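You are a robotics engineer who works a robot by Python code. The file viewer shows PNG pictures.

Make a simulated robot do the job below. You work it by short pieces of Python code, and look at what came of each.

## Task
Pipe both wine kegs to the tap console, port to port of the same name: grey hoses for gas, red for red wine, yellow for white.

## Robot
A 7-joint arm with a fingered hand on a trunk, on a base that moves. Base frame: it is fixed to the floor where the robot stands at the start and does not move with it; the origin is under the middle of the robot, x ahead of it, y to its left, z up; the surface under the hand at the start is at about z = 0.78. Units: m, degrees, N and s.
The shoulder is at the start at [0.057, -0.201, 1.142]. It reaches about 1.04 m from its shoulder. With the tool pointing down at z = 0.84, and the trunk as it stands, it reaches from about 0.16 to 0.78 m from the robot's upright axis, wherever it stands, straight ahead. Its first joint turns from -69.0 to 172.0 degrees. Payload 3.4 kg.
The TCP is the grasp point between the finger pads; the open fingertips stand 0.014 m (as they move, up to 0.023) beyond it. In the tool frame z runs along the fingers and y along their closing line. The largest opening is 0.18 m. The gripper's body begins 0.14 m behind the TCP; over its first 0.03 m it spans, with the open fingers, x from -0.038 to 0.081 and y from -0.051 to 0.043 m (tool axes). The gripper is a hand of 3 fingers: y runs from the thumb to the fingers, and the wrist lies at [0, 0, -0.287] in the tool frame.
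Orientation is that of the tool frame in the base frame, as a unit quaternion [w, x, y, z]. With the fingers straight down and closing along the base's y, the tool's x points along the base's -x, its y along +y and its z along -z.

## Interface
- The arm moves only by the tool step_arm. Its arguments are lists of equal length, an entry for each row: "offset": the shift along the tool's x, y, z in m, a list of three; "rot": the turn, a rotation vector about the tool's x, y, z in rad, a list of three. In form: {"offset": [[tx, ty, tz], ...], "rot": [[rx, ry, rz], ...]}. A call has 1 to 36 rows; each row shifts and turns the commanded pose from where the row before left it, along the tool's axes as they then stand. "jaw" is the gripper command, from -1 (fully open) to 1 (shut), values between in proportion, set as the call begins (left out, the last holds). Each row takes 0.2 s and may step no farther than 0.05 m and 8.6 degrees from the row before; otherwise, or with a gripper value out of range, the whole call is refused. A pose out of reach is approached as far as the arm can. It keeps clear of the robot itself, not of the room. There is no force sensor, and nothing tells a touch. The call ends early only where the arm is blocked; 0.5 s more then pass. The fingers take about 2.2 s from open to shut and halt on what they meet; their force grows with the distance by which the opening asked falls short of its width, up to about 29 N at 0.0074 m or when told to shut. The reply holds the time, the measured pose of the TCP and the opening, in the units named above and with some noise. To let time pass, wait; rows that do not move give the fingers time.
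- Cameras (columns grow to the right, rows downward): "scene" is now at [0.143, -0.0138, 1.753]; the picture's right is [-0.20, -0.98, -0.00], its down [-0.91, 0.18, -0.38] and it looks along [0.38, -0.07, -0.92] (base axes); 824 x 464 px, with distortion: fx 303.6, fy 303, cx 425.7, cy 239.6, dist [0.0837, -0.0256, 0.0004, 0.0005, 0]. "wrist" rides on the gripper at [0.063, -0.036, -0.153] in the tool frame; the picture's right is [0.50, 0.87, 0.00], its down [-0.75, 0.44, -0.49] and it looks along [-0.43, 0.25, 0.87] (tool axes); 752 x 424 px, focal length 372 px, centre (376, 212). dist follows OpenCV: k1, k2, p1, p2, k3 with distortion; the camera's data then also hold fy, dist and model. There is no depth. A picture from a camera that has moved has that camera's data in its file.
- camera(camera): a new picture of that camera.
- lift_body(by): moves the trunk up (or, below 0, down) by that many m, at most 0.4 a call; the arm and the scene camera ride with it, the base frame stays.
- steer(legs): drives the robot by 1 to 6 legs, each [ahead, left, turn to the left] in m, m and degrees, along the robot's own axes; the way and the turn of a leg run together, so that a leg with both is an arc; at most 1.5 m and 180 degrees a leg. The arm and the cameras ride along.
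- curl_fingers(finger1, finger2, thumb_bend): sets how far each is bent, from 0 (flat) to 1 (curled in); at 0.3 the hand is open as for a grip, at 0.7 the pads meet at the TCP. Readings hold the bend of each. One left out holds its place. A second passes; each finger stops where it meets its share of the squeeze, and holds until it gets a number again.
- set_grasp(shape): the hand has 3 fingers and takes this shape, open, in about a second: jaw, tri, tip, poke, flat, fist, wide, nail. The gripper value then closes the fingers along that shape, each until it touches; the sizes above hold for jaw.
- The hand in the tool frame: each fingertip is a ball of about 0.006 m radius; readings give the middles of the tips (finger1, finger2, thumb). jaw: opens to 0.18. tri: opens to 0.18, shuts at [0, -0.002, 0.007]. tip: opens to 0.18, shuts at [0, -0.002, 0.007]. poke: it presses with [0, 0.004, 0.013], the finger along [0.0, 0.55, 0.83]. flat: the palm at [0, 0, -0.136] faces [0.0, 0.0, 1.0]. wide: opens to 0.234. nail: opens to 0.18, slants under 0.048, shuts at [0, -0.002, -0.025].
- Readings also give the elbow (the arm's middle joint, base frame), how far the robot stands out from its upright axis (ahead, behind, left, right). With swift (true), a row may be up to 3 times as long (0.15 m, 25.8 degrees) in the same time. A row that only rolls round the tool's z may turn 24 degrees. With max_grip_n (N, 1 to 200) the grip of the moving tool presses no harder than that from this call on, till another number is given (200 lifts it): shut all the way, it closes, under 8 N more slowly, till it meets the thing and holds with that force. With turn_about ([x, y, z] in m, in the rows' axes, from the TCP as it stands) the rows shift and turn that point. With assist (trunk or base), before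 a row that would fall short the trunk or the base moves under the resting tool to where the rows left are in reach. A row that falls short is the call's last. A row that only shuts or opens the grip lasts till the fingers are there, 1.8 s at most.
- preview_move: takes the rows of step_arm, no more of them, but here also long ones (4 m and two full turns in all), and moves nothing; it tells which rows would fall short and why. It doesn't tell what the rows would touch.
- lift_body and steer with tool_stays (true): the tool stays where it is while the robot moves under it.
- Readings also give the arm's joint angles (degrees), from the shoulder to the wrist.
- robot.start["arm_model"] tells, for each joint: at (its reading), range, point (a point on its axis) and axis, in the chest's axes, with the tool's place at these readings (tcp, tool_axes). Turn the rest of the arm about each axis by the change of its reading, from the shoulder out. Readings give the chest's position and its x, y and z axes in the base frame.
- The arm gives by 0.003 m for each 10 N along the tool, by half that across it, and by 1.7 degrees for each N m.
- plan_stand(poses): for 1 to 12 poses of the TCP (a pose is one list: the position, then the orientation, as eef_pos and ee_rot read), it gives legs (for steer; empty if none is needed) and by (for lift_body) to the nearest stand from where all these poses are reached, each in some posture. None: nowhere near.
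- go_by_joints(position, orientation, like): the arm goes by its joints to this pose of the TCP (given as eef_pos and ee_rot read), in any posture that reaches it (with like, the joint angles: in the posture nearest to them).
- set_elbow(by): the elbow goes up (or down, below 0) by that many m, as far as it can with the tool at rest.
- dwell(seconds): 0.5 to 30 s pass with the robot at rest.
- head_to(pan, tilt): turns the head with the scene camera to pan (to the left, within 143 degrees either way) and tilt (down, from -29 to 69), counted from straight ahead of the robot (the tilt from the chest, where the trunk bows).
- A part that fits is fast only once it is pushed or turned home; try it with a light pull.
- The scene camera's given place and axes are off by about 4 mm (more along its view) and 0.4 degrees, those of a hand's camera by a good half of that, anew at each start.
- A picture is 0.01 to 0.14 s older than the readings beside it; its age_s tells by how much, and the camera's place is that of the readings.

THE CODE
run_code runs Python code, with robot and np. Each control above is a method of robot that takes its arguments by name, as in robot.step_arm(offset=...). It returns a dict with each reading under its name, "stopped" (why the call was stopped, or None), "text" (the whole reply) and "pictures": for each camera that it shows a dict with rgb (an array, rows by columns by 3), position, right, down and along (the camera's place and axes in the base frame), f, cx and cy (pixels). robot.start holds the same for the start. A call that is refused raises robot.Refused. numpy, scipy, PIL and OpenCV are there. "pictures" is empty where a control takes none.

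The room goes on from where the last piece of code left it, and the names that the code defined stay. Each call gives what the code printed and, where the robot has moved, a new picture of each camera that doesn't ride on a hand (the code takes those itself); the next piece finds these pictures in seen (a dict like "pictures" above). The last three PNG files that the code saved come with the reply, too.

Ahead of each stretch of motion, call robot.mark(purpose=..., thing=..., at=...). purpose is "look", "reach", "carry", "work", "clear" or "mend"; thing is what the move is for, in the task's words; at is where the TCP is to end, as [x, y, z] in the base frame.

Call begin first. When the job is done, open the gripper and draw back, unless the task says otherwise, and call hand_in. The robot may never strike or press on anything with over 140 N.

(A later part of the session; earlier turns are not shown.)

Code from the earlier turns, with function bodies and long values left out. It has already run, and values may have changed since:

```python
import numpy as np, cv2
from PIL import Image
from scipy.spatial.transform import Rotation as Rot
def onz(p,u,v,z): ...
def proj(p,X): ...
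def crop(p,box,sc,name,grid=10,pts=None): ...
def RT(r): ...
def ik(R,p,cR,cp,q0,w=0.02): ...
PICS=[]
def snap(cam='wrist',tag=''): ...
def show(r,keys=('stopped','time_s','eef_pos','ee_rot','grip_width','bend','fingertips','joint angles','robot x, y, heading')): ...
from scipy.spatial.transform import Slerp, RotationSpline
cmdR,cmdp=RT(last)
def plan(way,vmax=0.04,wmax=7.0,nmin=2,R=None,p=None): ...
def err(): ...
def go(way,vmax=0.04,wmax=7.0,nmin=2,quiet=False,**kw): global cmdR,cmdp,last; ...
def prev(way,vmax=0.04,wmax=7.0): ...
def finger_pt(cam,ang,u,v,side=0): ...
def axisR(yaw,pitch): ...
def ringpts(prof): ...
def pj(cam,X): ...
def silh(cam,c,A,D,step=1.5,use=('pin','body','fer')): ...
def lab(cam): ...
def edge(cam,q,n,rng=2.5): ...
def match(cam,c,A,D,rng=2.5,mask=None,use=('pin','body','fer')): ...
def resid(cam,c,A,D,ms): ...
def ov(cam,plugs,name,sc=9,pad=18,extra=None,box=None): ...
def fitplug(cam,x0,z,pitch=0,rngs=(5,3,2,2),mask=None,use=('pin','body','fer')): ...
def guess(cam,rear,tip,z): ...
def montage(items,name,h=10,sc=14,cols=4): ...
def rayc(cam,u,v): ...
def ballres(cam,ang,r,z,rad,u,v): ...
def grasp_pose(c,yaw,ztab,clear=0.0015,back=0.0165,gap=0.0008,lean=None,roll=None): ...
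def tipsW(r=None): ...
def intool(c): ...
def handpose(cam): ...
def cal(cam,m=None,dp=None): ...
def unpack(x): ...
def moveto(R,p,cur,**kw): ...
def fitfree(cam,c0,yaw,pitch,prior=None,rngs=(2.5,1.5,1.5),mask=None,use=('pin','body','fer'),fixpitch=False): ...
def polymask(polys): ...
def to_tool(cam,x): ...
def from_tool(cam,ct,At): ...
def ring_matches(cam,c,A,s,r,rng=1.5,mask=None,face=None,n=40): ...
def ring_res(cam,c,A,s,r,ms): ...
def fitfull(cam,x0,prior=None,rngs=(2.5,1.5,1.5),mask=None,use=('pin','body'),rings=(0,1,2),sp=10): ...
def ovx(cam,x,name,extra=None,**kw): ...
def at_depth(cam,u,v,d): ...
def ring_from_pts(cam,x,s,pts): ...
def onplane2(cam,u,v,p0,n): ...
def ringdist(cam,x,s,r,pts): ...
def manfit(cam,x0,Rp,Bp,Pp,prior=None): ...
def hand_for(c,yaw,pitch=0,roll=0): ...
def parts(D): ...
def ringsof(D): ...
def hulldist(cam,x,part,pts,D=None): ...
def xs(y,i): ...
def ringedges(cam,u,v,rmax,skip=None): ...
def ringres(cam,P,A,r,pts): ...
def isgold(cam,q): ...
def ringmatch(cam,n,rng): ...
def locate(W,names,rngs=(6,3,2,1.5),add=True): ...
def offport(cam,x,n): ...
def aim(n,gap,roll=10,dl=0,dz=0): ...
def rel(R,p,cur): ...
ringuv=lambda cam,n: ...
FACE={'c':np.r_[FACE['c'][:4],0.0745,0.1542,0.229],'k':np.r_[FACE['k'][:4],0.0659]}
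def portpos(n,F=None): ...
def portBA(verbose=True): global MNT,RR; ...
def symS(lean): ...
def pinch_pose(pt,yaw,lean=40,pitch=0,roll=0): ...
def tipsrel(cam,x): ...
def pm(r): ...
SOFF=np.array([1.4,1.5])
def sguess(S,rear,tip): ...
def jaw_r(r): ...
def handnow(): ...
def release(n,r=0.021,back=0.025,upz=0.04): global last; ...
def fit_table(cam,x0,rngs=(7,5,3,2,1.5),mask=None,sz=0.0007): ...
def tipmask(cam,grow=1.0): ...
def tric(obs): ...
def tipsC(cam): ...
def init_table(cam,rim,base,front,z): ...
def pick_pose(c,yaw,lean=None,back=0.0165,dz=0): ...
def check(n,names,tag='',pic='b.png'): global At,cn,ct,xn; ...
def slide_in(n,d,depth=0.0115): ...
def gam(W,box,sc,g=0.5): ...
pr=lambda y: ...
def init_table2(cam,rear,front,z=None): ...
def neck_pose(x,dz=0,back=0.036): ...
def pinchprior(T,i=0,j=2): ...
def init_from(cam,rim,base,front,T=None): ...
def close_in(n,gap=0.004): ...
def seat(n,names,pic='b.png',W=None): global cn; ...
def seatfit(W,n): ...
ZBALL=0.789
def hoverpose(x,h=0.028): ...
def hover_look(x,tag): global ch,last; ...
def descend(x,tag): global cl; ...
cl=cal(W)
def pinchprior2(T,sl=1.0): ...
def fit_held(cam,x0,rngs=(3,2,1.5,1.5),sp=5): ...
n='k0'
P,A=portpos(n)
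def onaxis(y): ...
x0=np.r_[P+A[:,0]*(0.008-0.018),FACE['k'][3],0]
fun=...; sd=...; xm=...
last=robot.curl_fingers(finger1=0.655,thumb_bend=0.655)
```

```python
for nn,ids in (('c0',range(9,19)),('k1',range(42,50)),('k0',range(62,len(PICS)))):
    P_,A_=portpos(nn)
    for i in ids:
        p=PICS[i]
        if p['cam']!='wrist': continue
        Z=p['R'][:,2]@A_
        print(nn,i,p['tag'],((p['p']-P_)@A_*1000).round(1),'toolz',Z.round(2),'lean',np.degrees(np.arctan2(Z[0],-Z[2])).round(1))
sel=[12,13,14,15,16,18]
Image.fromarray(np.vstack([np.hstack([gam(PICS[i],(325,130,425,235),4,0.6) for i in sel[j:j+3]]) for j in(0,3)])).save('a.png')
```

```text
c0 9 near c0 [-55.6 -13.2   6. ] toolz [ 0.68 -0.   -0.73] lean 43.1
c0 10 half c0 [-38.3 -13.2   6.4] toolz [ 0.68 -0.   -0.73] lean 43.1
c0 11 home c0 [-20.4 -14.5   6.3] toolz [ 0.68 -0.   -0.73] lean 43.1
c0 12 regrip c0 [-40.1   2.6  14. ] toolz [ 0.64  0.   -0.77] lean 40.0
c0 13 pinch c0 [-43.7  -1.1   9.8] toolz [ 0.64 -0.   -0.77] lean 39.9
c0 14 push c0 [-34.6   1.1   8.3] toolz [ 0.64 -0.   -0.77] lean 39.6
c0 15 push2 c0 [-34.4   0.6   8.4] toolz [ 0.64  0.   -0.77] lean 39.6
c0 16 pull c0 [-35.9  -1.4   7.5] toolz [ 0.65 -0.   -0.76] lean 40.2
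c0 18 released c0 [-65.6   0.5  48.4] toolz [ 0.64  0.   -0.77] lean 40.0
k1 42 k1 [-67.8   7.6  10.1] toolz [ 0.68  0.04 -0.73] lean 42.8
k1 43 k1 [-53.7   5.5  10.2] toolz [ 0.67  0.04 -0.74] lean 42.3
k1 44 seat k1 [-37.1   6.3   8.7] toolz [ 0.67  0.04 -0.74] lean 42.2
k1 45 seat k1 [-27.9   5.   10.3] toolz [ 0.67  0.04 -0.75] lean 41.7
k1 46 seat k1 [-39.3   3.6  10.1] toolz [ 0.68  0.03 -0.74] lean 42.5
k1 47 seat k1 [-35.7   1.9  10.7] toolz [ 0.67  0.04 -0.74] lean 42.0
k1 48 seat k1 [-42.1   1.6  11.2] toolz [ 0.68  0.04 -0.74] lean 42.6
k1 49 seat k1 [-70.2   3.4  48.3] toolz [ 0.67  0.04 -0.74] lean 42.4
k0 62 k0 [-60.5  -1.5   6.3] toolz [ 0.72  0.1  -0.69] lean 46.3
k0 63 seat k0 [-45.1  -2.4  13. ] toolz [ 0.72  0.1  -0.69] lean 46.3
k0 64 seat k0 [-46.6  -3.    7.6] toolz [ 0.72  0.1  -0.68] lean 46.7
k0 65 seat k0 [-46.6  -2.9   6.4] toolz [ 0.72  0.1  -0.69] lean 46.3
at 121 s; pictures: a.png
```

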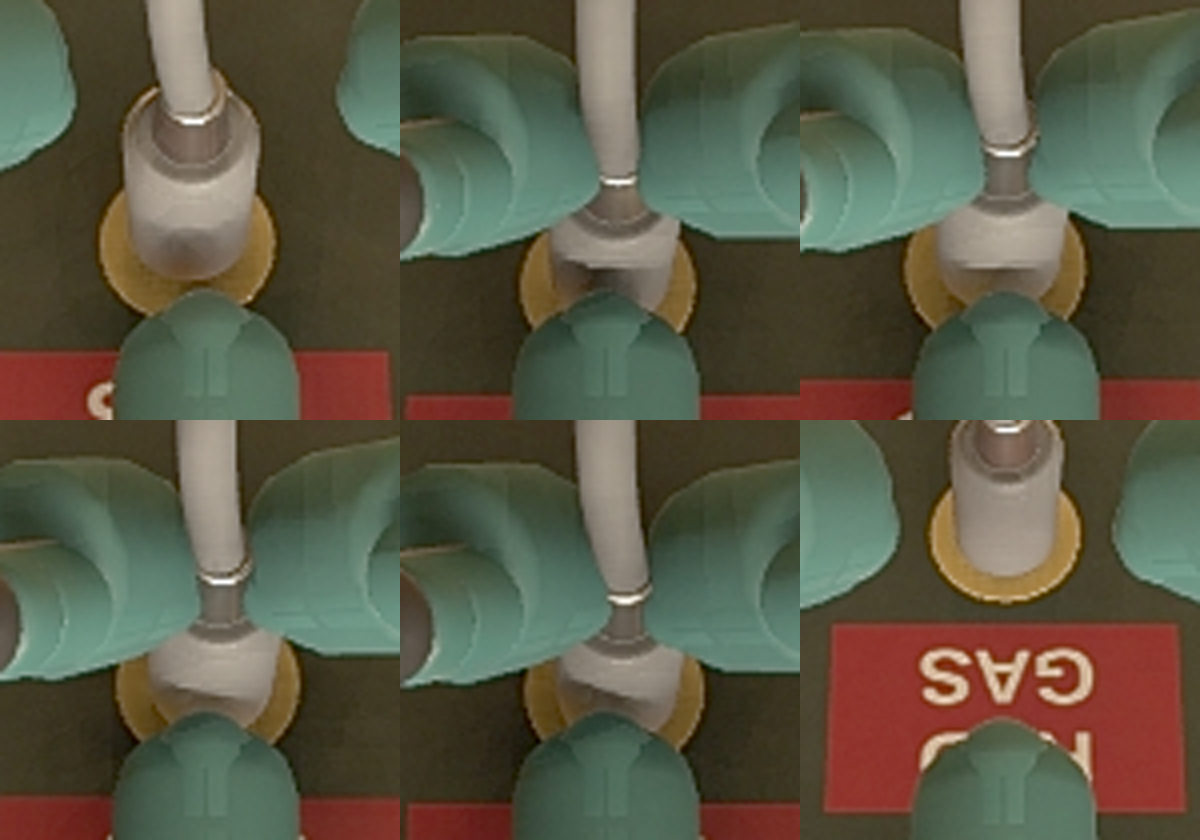

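```python
Rg=A@symS(40).T; pg=P+A@np.array([-0.0418,-0.0003,0.0095])
go([rel(Rg,pg,(cn['R'],cn['p']))],vmax=0.005,wmax=4)
W=snap(tag='k0 regrip'); d=seat(n,['k0','k1'],W=W); print((cn['p']-P)@A*1000)
```

```text
rows 4 t 122.6 pos [0.7582, 0.2606, 0.8843] err mm,deg [-0.38  1.42 -0.54] [ 0.28 -0.06  0.18] q [93.6, 3.3, -97.5, 95.1, 46.2, -91.2, 42.8] w 0.0152
rings {'k1': 24} dp [ 0.36  0.46  0.37 -0.02 -0.01  0.05] res 0.19
score 119 tips [[-38.4, 16.0, -2.5], [-15.8, 1.0, 15.7], [-38.5, -14.3, -3.2]] lag [-0.6  1.3 -0.5]
tip from port (in, left, up) mm [12.  -0.1 -0.2] yaw,pitch off 0.4 -1.2
[-42.3486   0.1901   8.7152]
at 123 s; pictures: scene, b.png
```

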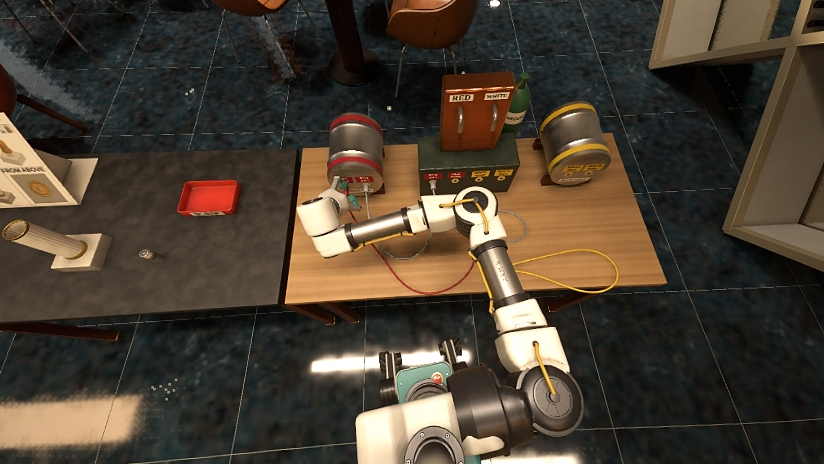

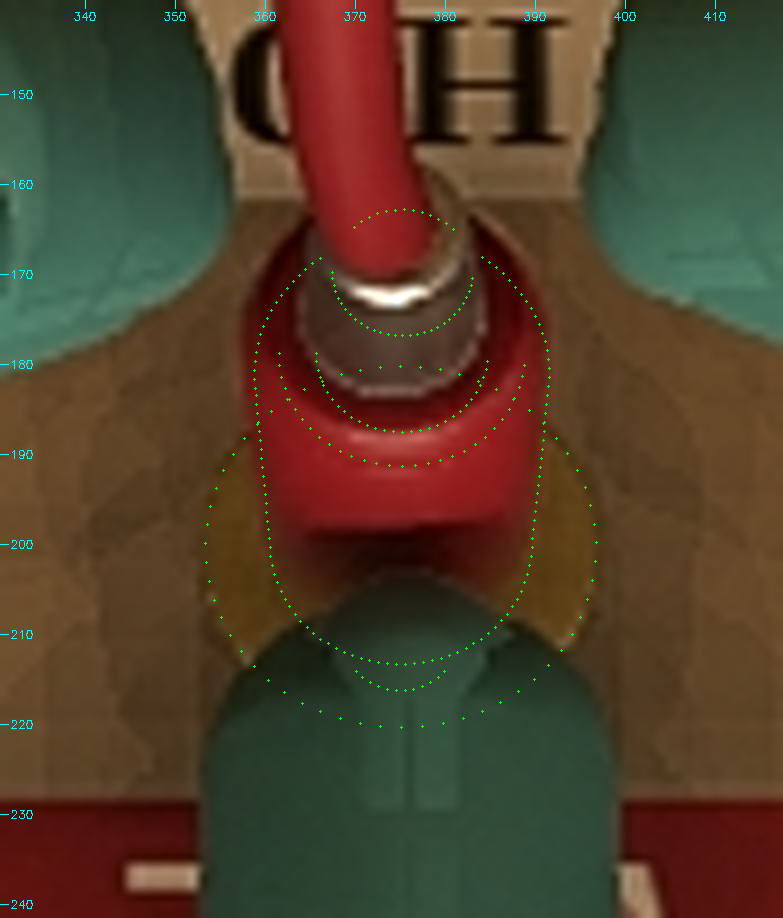

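```python
last=robot.curl_fingers(finger1=0.70,thumb_bend=0.70); show(last)
W0=snap(tag='k0 pinch')
robot.mark(purpose='work',thing='red hose plug: press it home in the red keg RED WINE port',at=(cmdp+A@[0.013,0,-0.001]).tolist())
go([(cmdR,cmdp+A@[0.013,0,-0.001])],vmax=0.003); show(last)
d=seat(n,['k0','k1']); print((cn['p']-P)@A*1000)
Image.fromarray(np.hstack([gam(W0,(335,145,415,225),8,0.6),gam(cn,(335,145,415,225),8,0.6)])).save('a.png')
```

```text
{'stopped': None, 'time_s': 123.8, 'eef_pos': [0.7558, 0.2594, 0.884], 'ee_rot': [0.337, 0.309, 0.887, 0.063], 'grip_width': 0.0007, 'bend': [0.68, 0.64, 0.7], 'fingertips': [[0.0081, 0.0051, 0.0087], [-0.0178, 0.0108, 0.0077], [0.0005, -0.0074, 0.0078]], 'joint angles': [93.5, 3.3, -97.5, 95.2, 46.3, -91.3, 42.8], 'robot x, y, heading': [0.0576, 0.1173, -0.1]}
rows 7 t 125.8 pos [0.7647, 0.26, 0.8841] err mm,deg [-6.74  2.73  0.26] [0.17 0.35 0.16] q [93.4, 3.0, -97.4, 93.1, 46.5, -90.2, 41.4] w 0.001
{'stopped': None, 'time_s': 125.8, 'eef_pos': [0.7647, 0.26, 0.8841], 'ee_rot': [0.334, 0.308, 0.889, 0.063], 'grip_width': 0.001, 'bend': [0.69, 0.64, 0.7], 'fingertips': [[0.0082, 0.0053, 0.0083], [-0.0178, 0.0108, 0.0077], [0.0001, -0.0081, 0.008]], 'joint angles': [93.4, 3.0, -97.4, 93.1, 46.5, -90.2, 41.4], 'robot x, y, heading': [0.0576, 0.1174, -0.1]}
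no ring seen
score 54 tips [[-31.6, 8.2, -2.1], [-12.4, 0.5, 14.6], [-31.1, -7.4, -1.6]] lag [-7.1  1.7  0.3]
tip from port (in, left, up) mm [16.2 -0.7  0.2] yaw,pitch off -1.4 -0.3
[-35.0879   0.0601   7.5665]
at 126 s; pictures: scene, b.png, a.png
```

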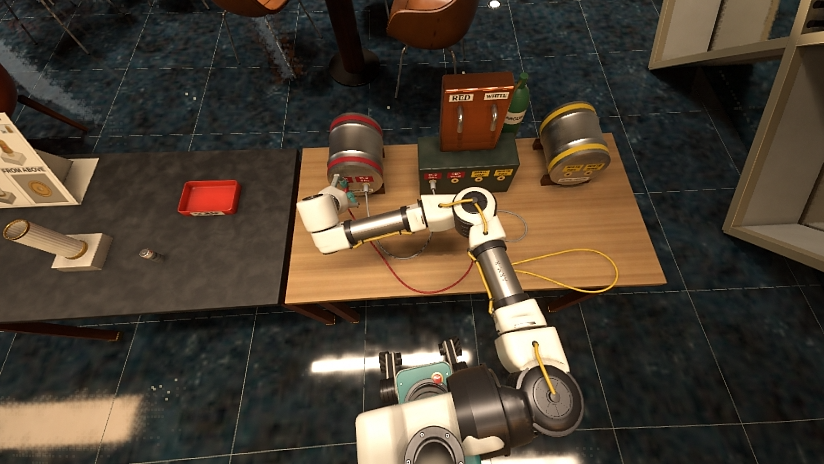

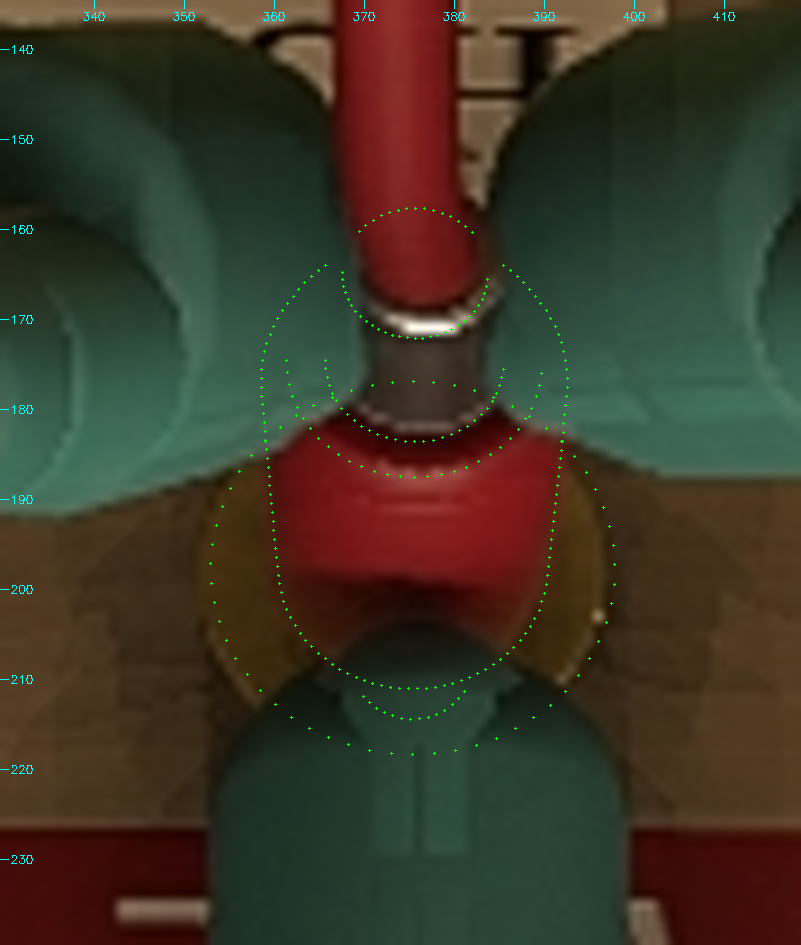

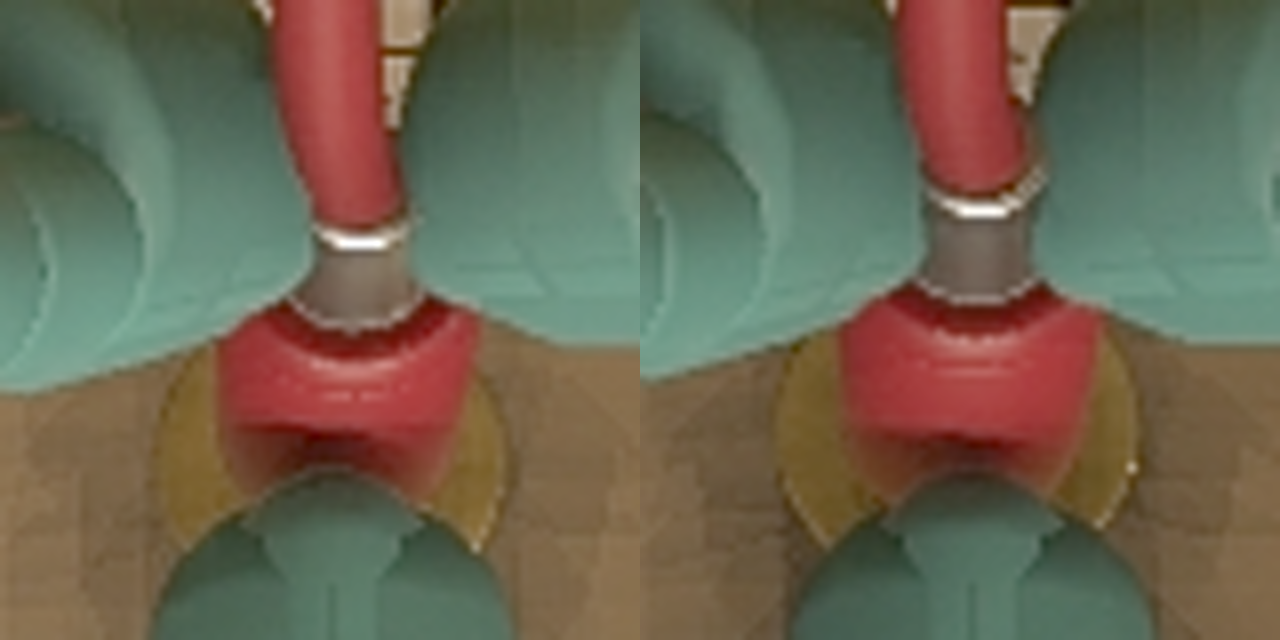

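```python
go([(cmdR,cmdp+A@[0.003,0,0])],vmax=0.003); print((RT(last)[1]-P)@A*1000, err()[0]@A, last['fingertips'])
W0=snap(tag='k0 home')
robot.mark(purpose='work',thing='red hose plug: light pull to check that it holds',at=(cmdp+A@[-0.016,0,0]).tolist())
go([(cmdR,cmdp+A@[-0.016,0,0.0005])],vmax=0.005); print((RT(last)[1]-P)@A*1000, err()[0]@A, last['fingertips'])
d=seat(n,['k0','k1'])
Image.fromarray(np.hstack([gam(W0,(335,145,415,225),8,0.6),gam(cn,(335,145,415,225),8,0.6)])).save('a.png')
```

```text
rows 3 t 127.1 pos [0.7676, 0.2601, 0.8838] err mm,deg [-6.81  3.27 -0.04] [0.31 0.42 0.2 ] q [93.5, 3.0, -97.2, 92.7, 46.7, -89.8, 40.9] w 0.0015
[-32.5043   1.1291   7.5896] [-7.2176  2.2326 -0.0441] [[0.0089, 0.0031, 0.0104], [-0.0178, 0.0108, 0.0077], [-0.0003, -0.0112, 0.0084]]
rows 6 t 128.9 pos [0.7615, 0.2591, 0.8833] err mm,deg [ 2.92 -0.08 -1.04] [-0.06 -0.1   0.02] q [93.3, 3.2, -97.3, 94.7, 45.9, -91.6, 42.4] w 0.0006
[-38.3909  -0.757    7.0896] [ 2.8958  0.3465 -1.0441] [[0.0074, 0.0084, 0.0067], [-0.0177, 0.0112, 0.0063], [-0.0003, -0.0064, 0.008]]
no ring seen
score 56 tips [[-36.1, 8.8, 0.8], [-18.5, -1.1, 15.9], [-35.7, -7.9, -0.6]] lag [ 2.9  0.3 -1. ]
tip from port (in, left, up) mm [18.1  0.2  0.1] yaw,pitch off -0.6 0.3
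at 129 s; pictures: scene, b.png, a.png
```

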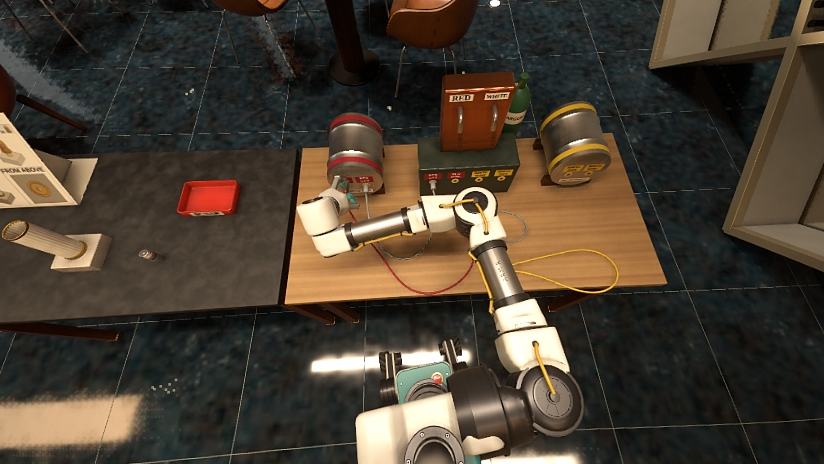

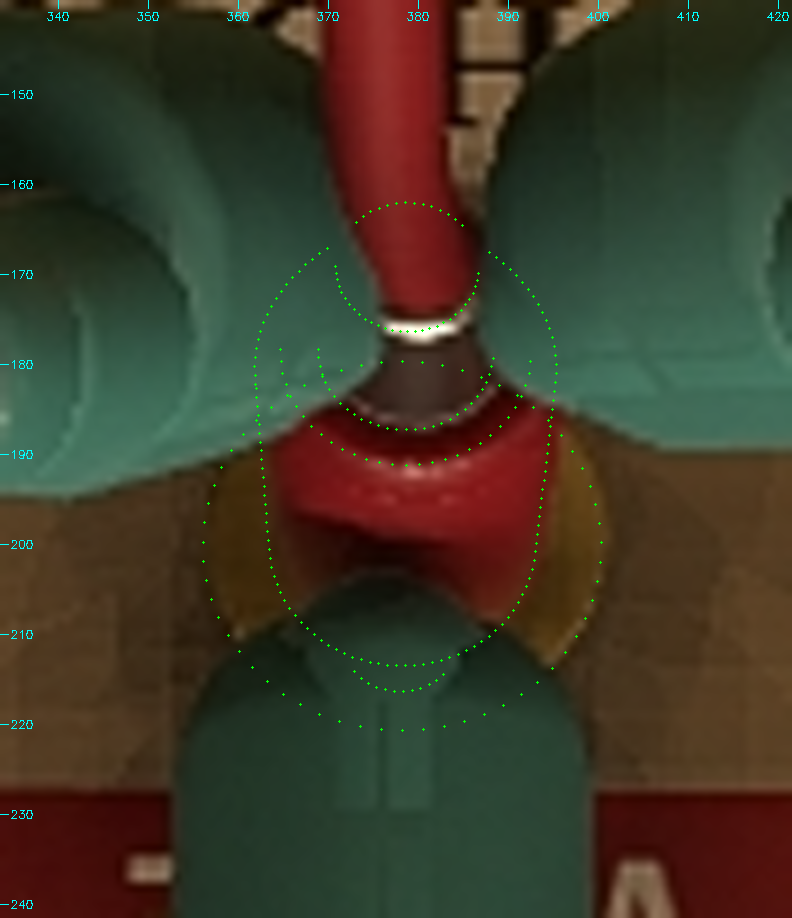

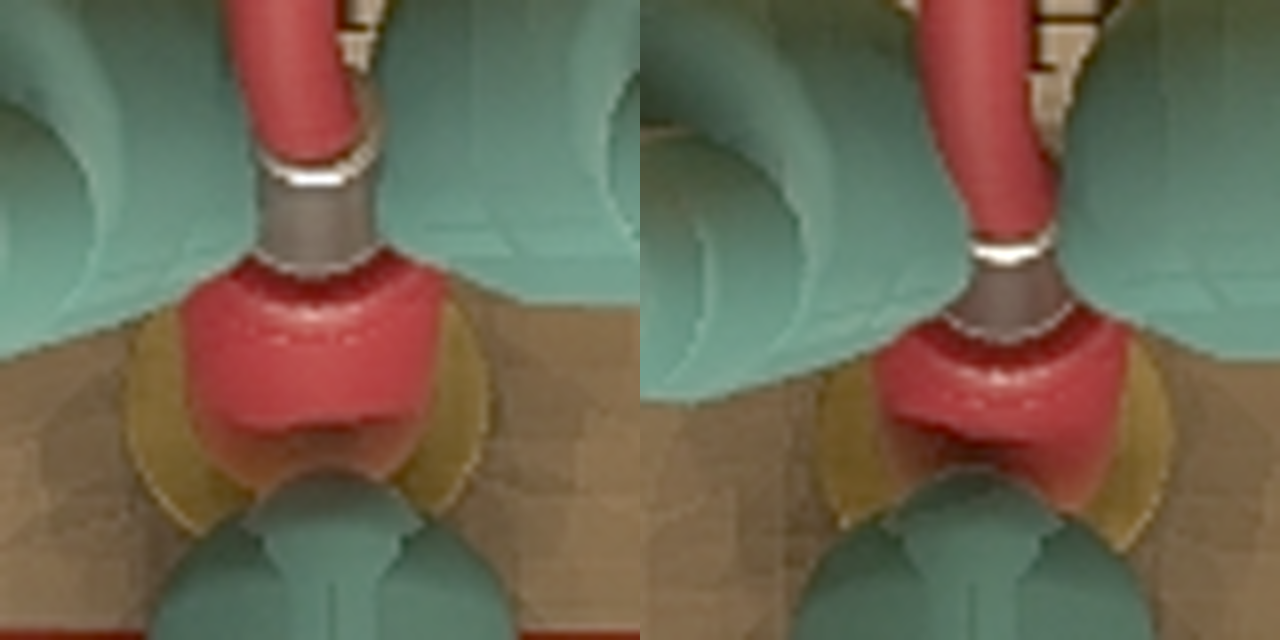

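```python
release(n,r=0.0205,back=0.03,upz=0.055)
W=snap(tag='k0 released'); d=seat(n,['k0','k1'],W=W); seatfit(W,n)
S=snap('scene','after k0'); crop(S,(300,120,660,320),4,'a.png',grid=20)
```

```text
None 130.7 (array([-1.5108,  0.4055,  0.8559]), array([-0.0949,  0.1783,  0.0303])) [[0.018, 0.0104, 0.0072], [-0.0181, 0.0103, 0.0071], [-0.0003, -0.0213, 0.0069]]
rings {'k0': 20} dp [-0.07  0.27  0.19  0.02 -0.01  0.02] res 0.23
score 120 tips [[-75.7, 18.3, 50.8], [-52.1, 0.2, 71.2], [-76.0, -18.3, 51.2]] lag [-1.6  0.2  0.9]
tip from port (in, left, up) mm [17.  -0.2 -0.1] yaw,pitch off 0.3 -0.6
15 123 0.64 front [-2.99 -0.16  1.18] yaw,pitch 0.7 -0.4
16.5 128 0.55 front [-1.5  -0.26  0.36] yaw,pitch 0.4 -0.2
18 123 0.55 front [ 0.   -0.21 -0.56] yaw,pitch 0.5 -0.4
at 131 s; pictures: scene, b.png, a.png
```

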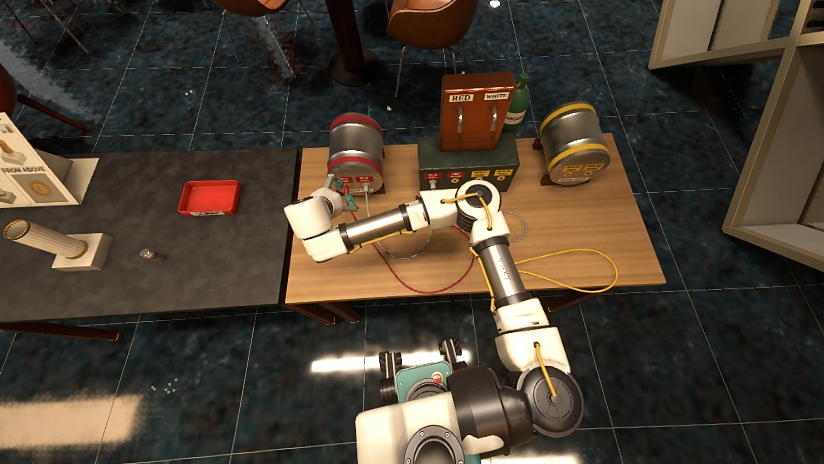

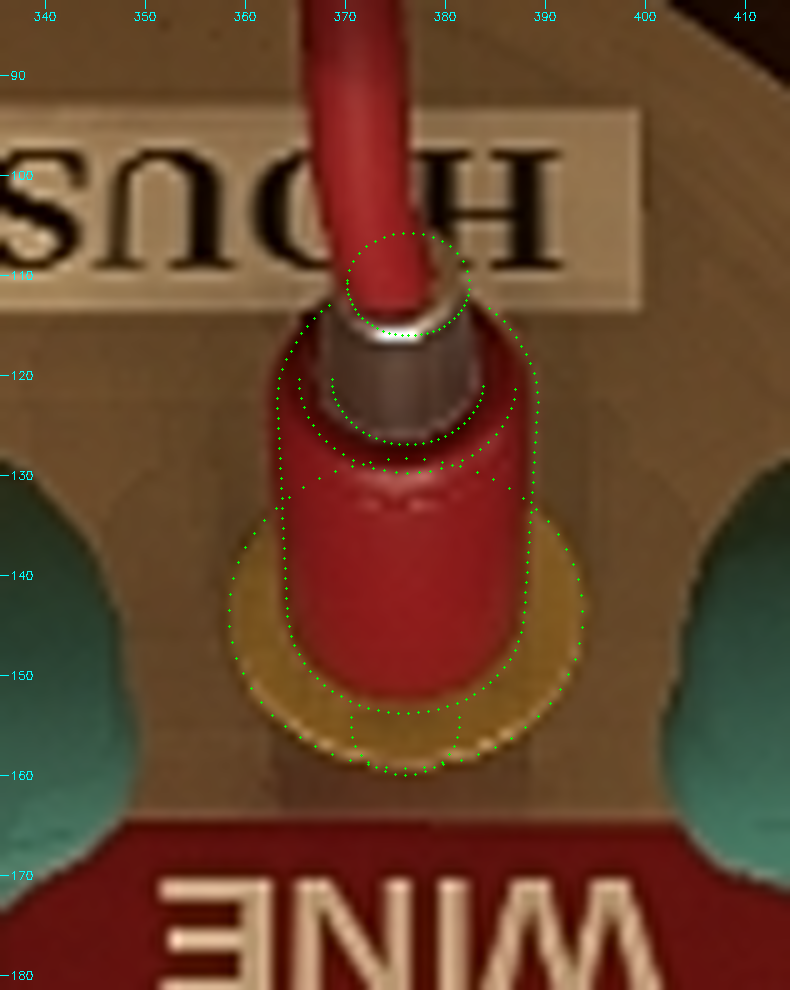

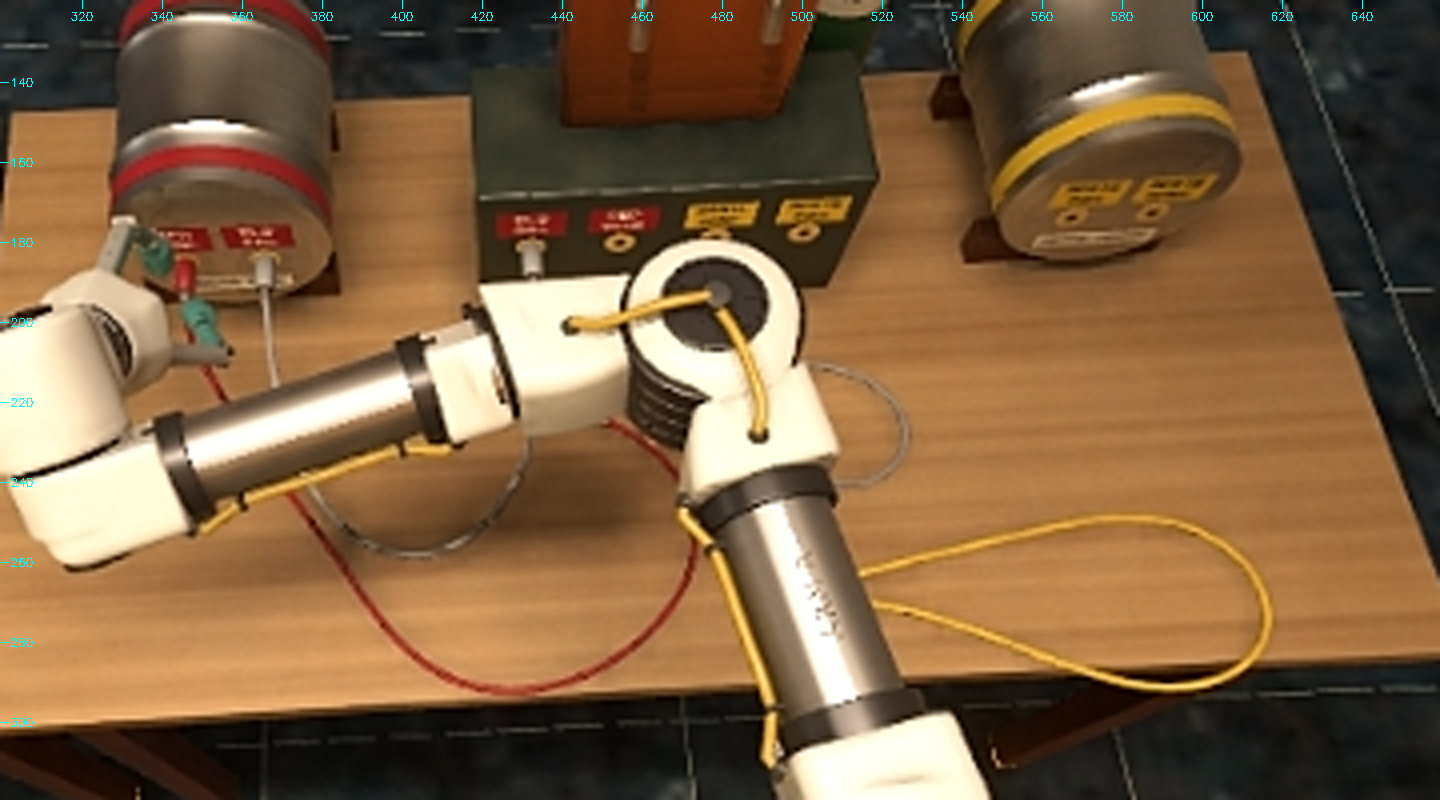

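```python
robot.mark(purpose='reach',thing='second grey hose, first plug',at=[0.66,-0.11,0.83])
last=robot.steer(legs=[[-0.108,-0.137,0]]); cmdR,cmdp=RT(last); show(last)
S=snap('scene','stand 2'); crop(S,(290,110,600,290),4,'a.png',grid=20)
print(robot.start['arm_model'])
```

```text
{'stopped': None, 'time_s': 132.8, 'eef_pos': [0.6197, 0.1279, 0.9396], 'ee_rot': [0.337, 0.308, 0.887, 0.062], 'grip_width': 0.0299, 'bend': [0.64, 0.64, 0.63], 'fingertips': [[0.018, 0.0104, 0.0072], [-0.0181, 0.0103, 0.0071], [-0.0003, -0.0213, 0.0069]], 'joint angles': [96.8, 3.3, -93.1, 100.5, 50.3, -97.8, 43.7], 'robot x, y, heading': [-0.0473, -0.0159, -0.3]}
{'at': [141.3, -3.15, -81.45, 58.31, 127.74, -115.08, -16.4], 'range': [[-66.0, 170.0], [-23.0, 147.0], [-147.0, 147.0], [2.0, 144.0], [-164.0, 164.0], [-115.0, 115.0], [-172.0, 172.0]], 'point': [[0.0159, -0.1246, 0.0004], [0.0159, -0.1995, 0.0005], [0.0876, -0.193, 0.0907], [0.2502, -0.1463, 0.3027], [0.2923, -0.0626, 0.3746], [0.4035, 0.1287, 0.4921], [0.4106, 0.1286, 0.4375]], 'axis': [[-0.0002, -1.0, 0.0013], [0.7826, -0.0009, -0.6225], [0.6215, 0.0559, 0.7814], [-0.7689, -0.1475, 0.6221], [0.1988, 0.8696, 0.4519], [0.9512, -0.2823, 0.1248], [0.1296, -0.0017, -0.9916]], 'slides': [False, False, False, False, False, False, False], 'tcp': [0.4407, 0.1283, 0.2073], 'tool_axes': [[-0.9916, -0.0001, -0.1296], [0.0001, 1.0, -0.0017], [0.1296, -0.0017, -0.9916]]}
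at 133 s; pictures: scene, a.png
```

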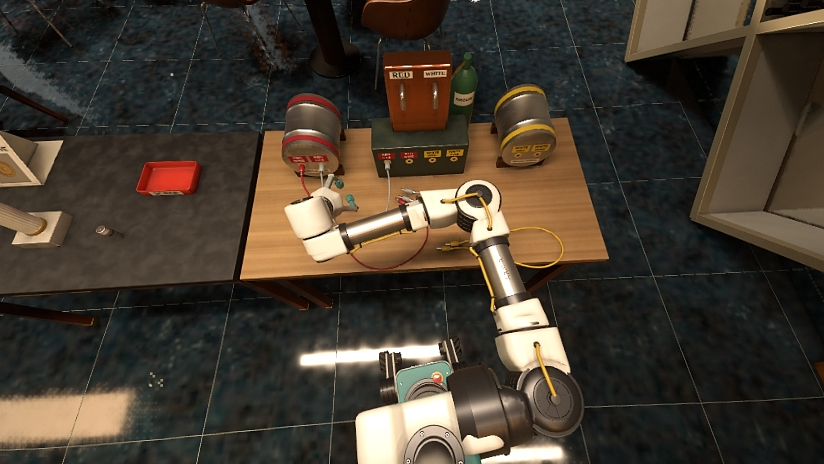

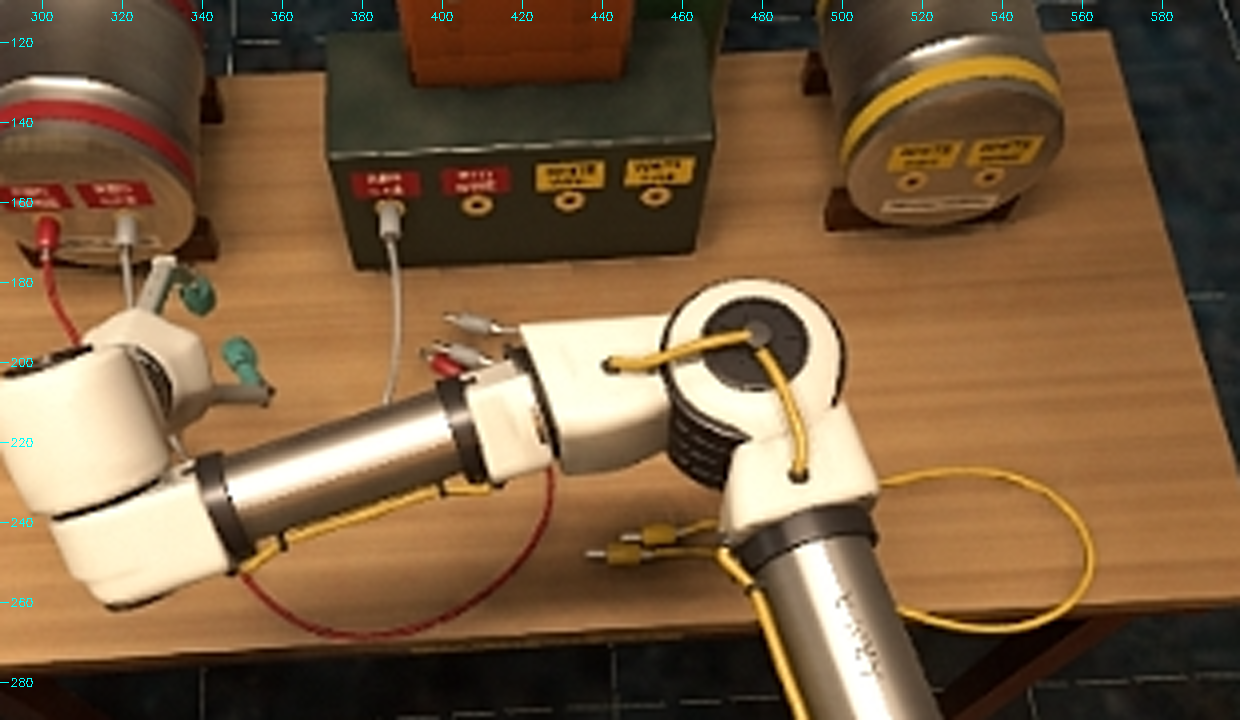

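```python
crop(S,(385,178,430,212),24,'a.png',grid=5); crop(S,(500,135,560,170),18,'b.png',grid=5); crop(S,(375,145,470,175),12,'c.png',grid=5)
print(SOFF)
for nn in ('c0','c1','c2','c3','k0','k1'): print(nn,np.round(proj(S,portpos(nn)[0]),1))
```

```text
[1.4 1.5]
c0 [[388.2 163.5]]
c1 [[409.8 162.6]]
c2 [[432.7 161.6]]
c3 [[454.1 160.5]]
k0 [[303.2 166.5]]
k1 [[323.1 165.9]]
at 133 s; pictures: a.png, b.png, c.png
```

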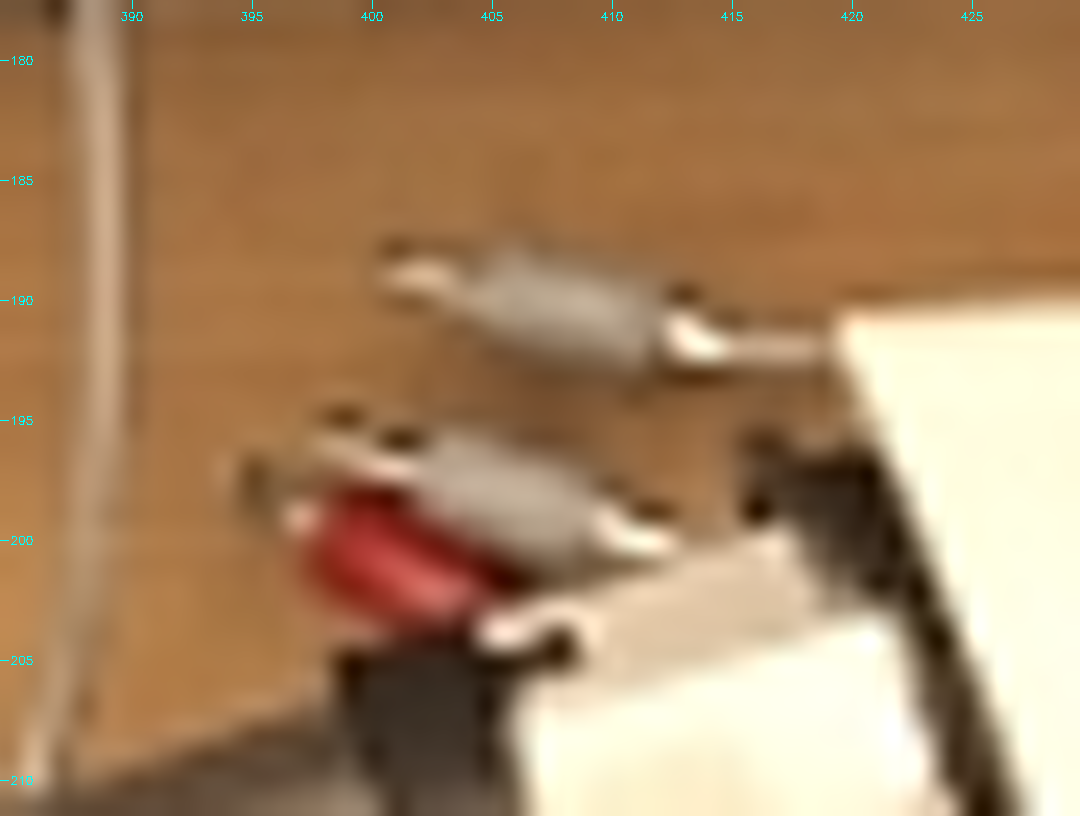

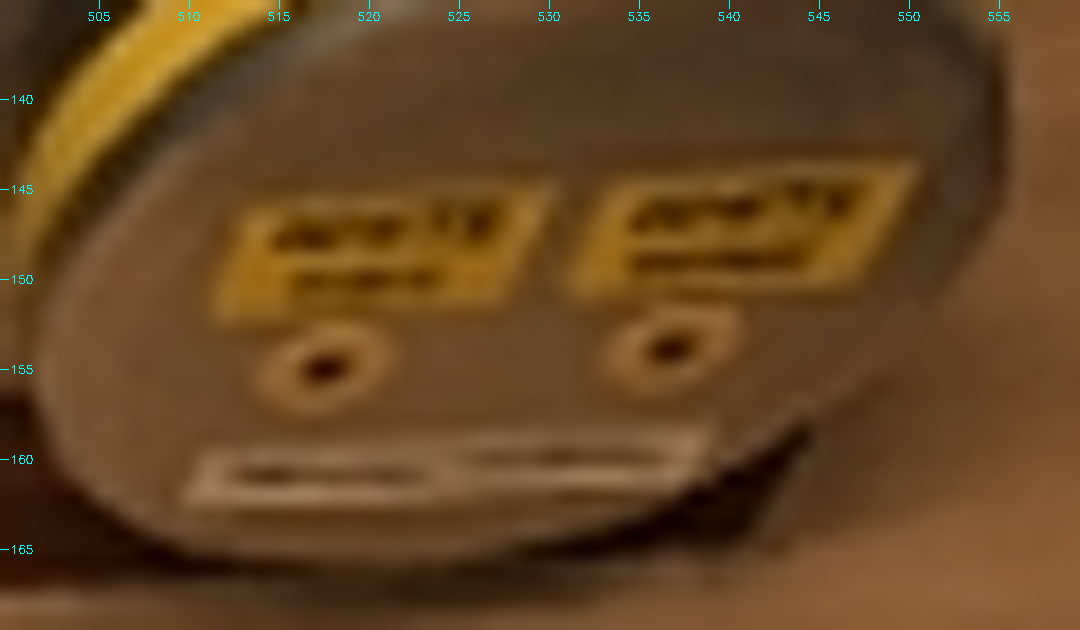

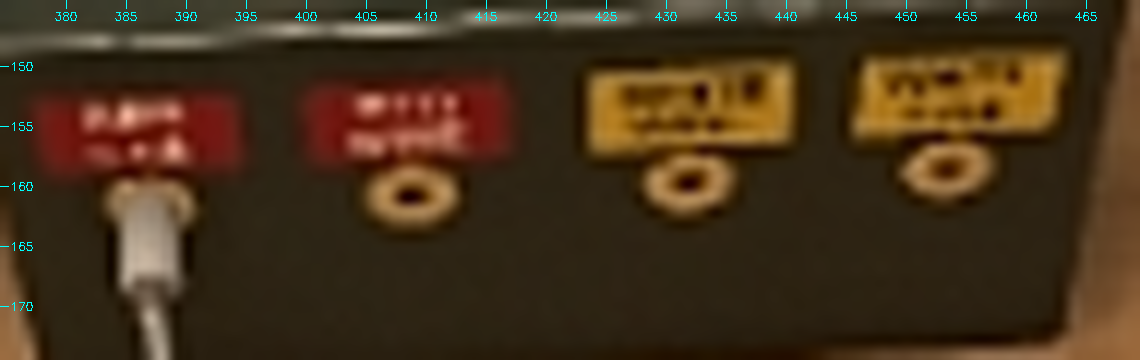

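```python
SOFF=np.array([1.0,1.9])
w0=onz(S,*(np.array([517.5,154.9])+[0.6,1.9]),0.876); w1=onz(S,*(np.array([536.7,153.3])+[0.6,1.9]),0.876)
print(w0,w1,np.linalg.norm(w0-w1),np.degrees(np.arctan2((w0-w1)[1],(w0-w1)[0]))-90)
xg2=sguess(S,(412,191.3),(400.2,188.3)); xn2=sguess(S,(409,199.2),(397.5,195.5)); xr2=sguess(S,(404.3,203),(394.3,197)); print(xg2,xn2,xr2)
Rh,ph=hoverpose(xg2)
mid=lambda R0,R1,t: Slerp([0,1],Rot.from_matrix([R0,R1]))(t).as_matrix()
way=[(mid(cmdR,Rh,0.4),np.array([0.625,0.0,0.945])),(mid(cmdR,Rh,0.85),np.array([0.645,-0.105,0.91])),(Rh,ph+[0,-0.005,0.025]),(Rh,ph)]
print(ph,prev(way))
```

```text
[ 0.6925 -0.4787  0.876 ] [ 0.6848 -0.5447  0.876 ] 0.0664901722161591 -6.652856932759434
[ 0.689  -0.0755  0.789  62.2567  0.    ] [ 0.6601 -0.0599  0.789  58.4827  0.    ] [ 0.6531 -0.0447  0.789  44.6713  0.    ]
[ 0.6724 -0.107   0.8273] ('every row is in reach\nfingertips at the last pose, as now bent (base frame): [[0.655, -0.103, 0.815], [0.682, -0.09, 0.835], [0.687, -0.119, 0.815]]', 13)
at 133 s; pictures: scene
```

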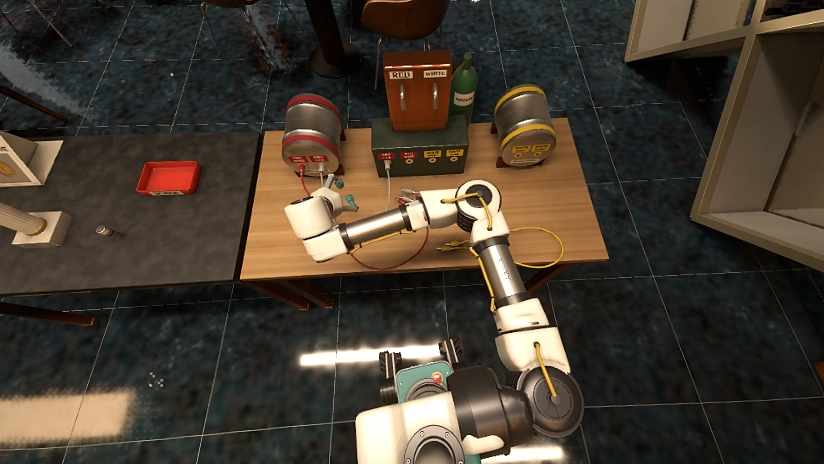

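```python
FACE['w']=np.r_[0.6932,-0.4787,0.876,-8.4,0.0663]
robot.mark(purpose='reach',thing='second grey hose, first plug',at=neck_pose(xg2)[1].tolist())
go(way)
xg2=hover_look(xg2,'g2 far')
Image.fromarray(cv2.resize(ch['rgb'],None,fx=2,fy=2,interpolation=cv2.INTER_CUBIC)).save('b.png')
```

```text
rows 13 t 136.0 pos [0.6748, -0.1065, 0.8261] err mm,deg [ 2.38  0.5  -1.24] [-0.02  0.1   0.13] q [88.3, 47.4, -90.2, 98.2, 93.0, -45.5, -75.7] w 0.0298
[ 0.6901 -0.0744  0.7882 63.287  -0.4072] 133 0.48 [[-36.5, 12.5, 27.4], [-15.4, -1.5, 45.6], [-36.7, -13.7, 27.6]] [[0.013, 0.008, 0.0071], [-0.0181, 0.0103, 0.0071], [-0.0004, -0.0145, 0.0071]]
at 138 s; pictures: scene, a.png, b.png
```

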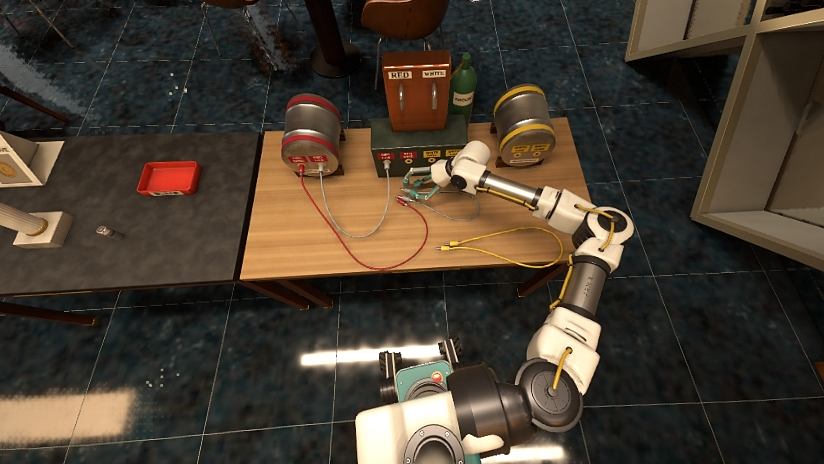

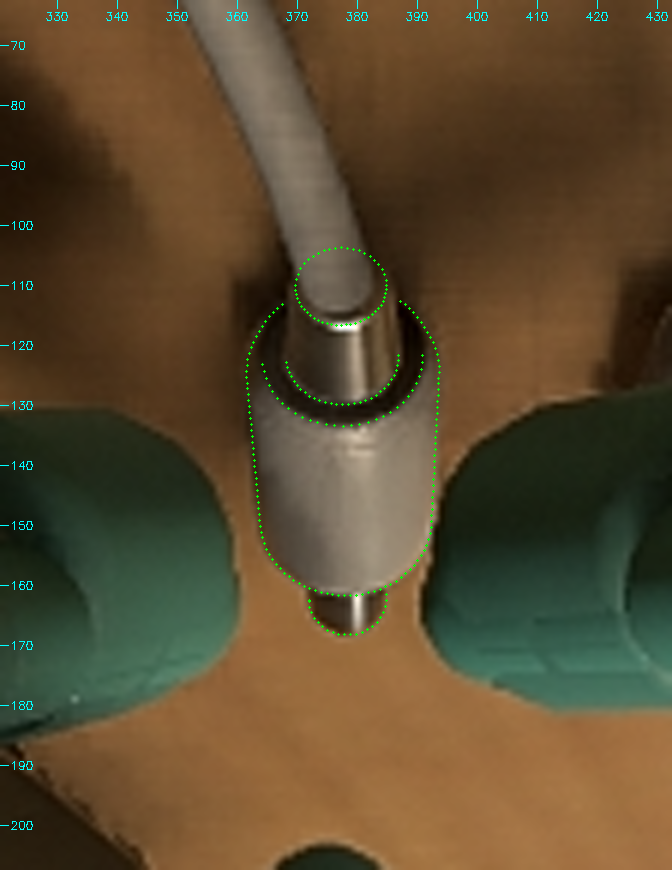

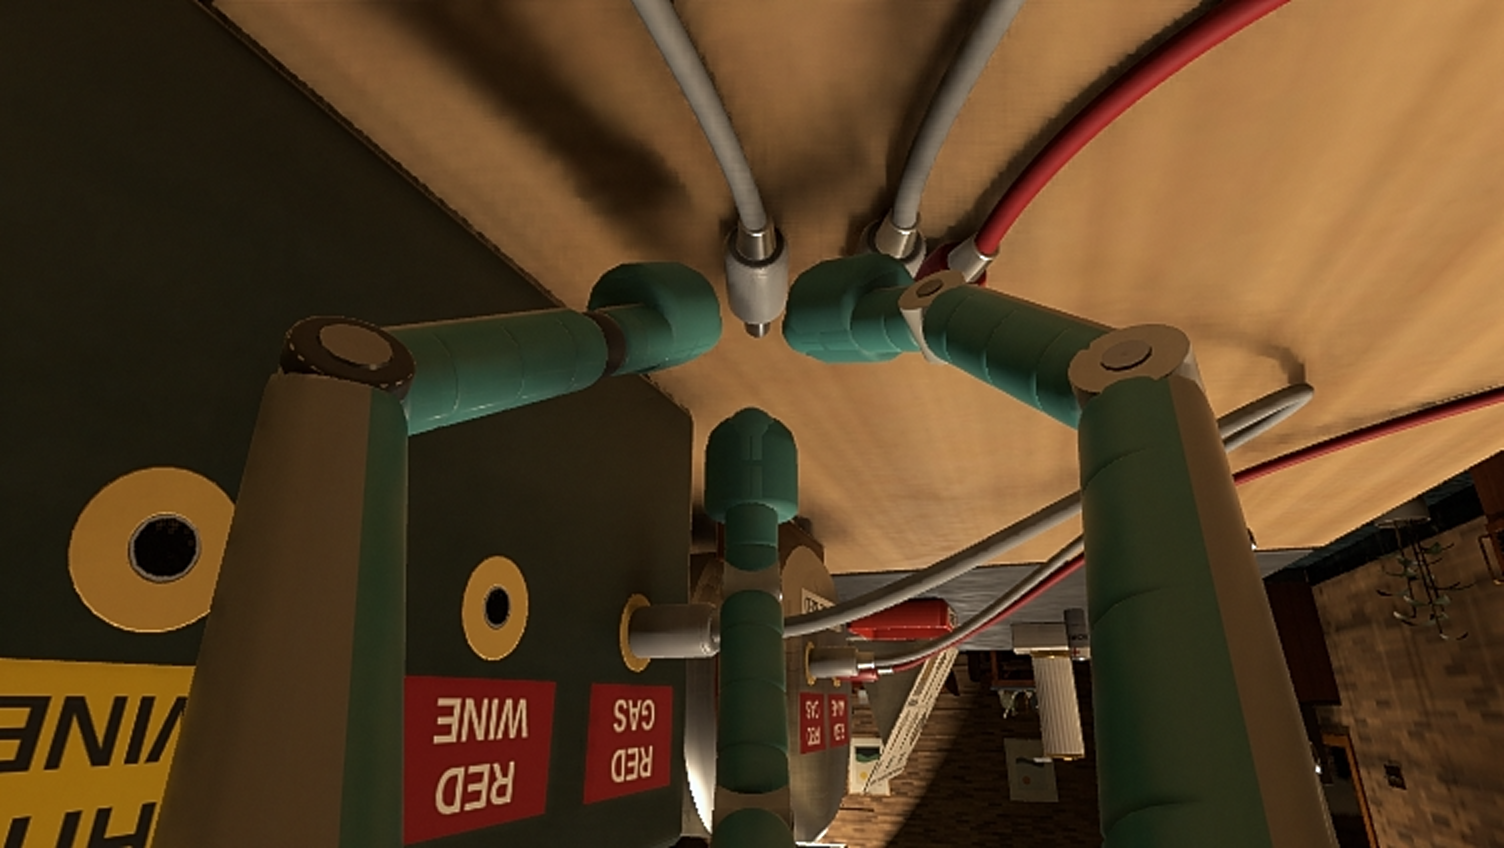

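```python
Wh=PICS[-1]; Wc=dict(Wh); locate(Wc,['c1','c2'],add=False)
def descend(x,tag,rz=-0.0018):
    global cl
    Rg,pg=neck_pose(x,dz=x[2]-ZBALL+rz,back=0.0368); cur=(ch['R'],ch['p'])
    go([rel(Rg,pg+[0,0,0.012],cur),rel(Rg,pg,cur)],vmax=0.007)
    W=snap(tag='low '+tag); cl=cal(W)
    xf=fitfull(cl,np.r_[x[:4],0],prior=lambda y:[(y[2]-x[2])/0.001],rngs=(5,4,3,2,1.5),mask=tipmask(cl),sp=0.5); print(xf[0],xf[2],round(xf[3],2),tipsrel(cl,xf[0]).tolist(),tipsC(cl)[:,2],last['fingertips'])
    ovx(cl,xf[0],'a.png',pad=30,sc=9); return xf[0]
xg2=descend(xg2,'g2 far')
```

```text
rings {'c1': 48, 'c2': 37} dp [-0.06  0.93  0.36 -1.14  0.03 -0.12] res 0.3
rows 7 t 139.2 pos [0.6731, -0.1073, 0.7972] err mm,deg [ 1.46 -0.9  -0.94] [ 0.06  0.27 -0.21] q [86.8, 46.9, -91.6, 96.9, 93.5, -43.3, -78.3] w 0.0109
[ 0.6895 -0.0756  0.7891 63.5334 -0.1015] 103 0.56 [[-37.0, 14.3, -1.4], [-15.6, 0.5, 16.6], [-36.9, -11.9, -1.3]] [0.7878 0.8058 0.7879] [[0.013, 0.008, 0.0071], [-0.0181, 0.0103, 0.0071], [-0.0004, -0.0145, 0.0071]]
at 139 s; pictures: scene, a.png
```

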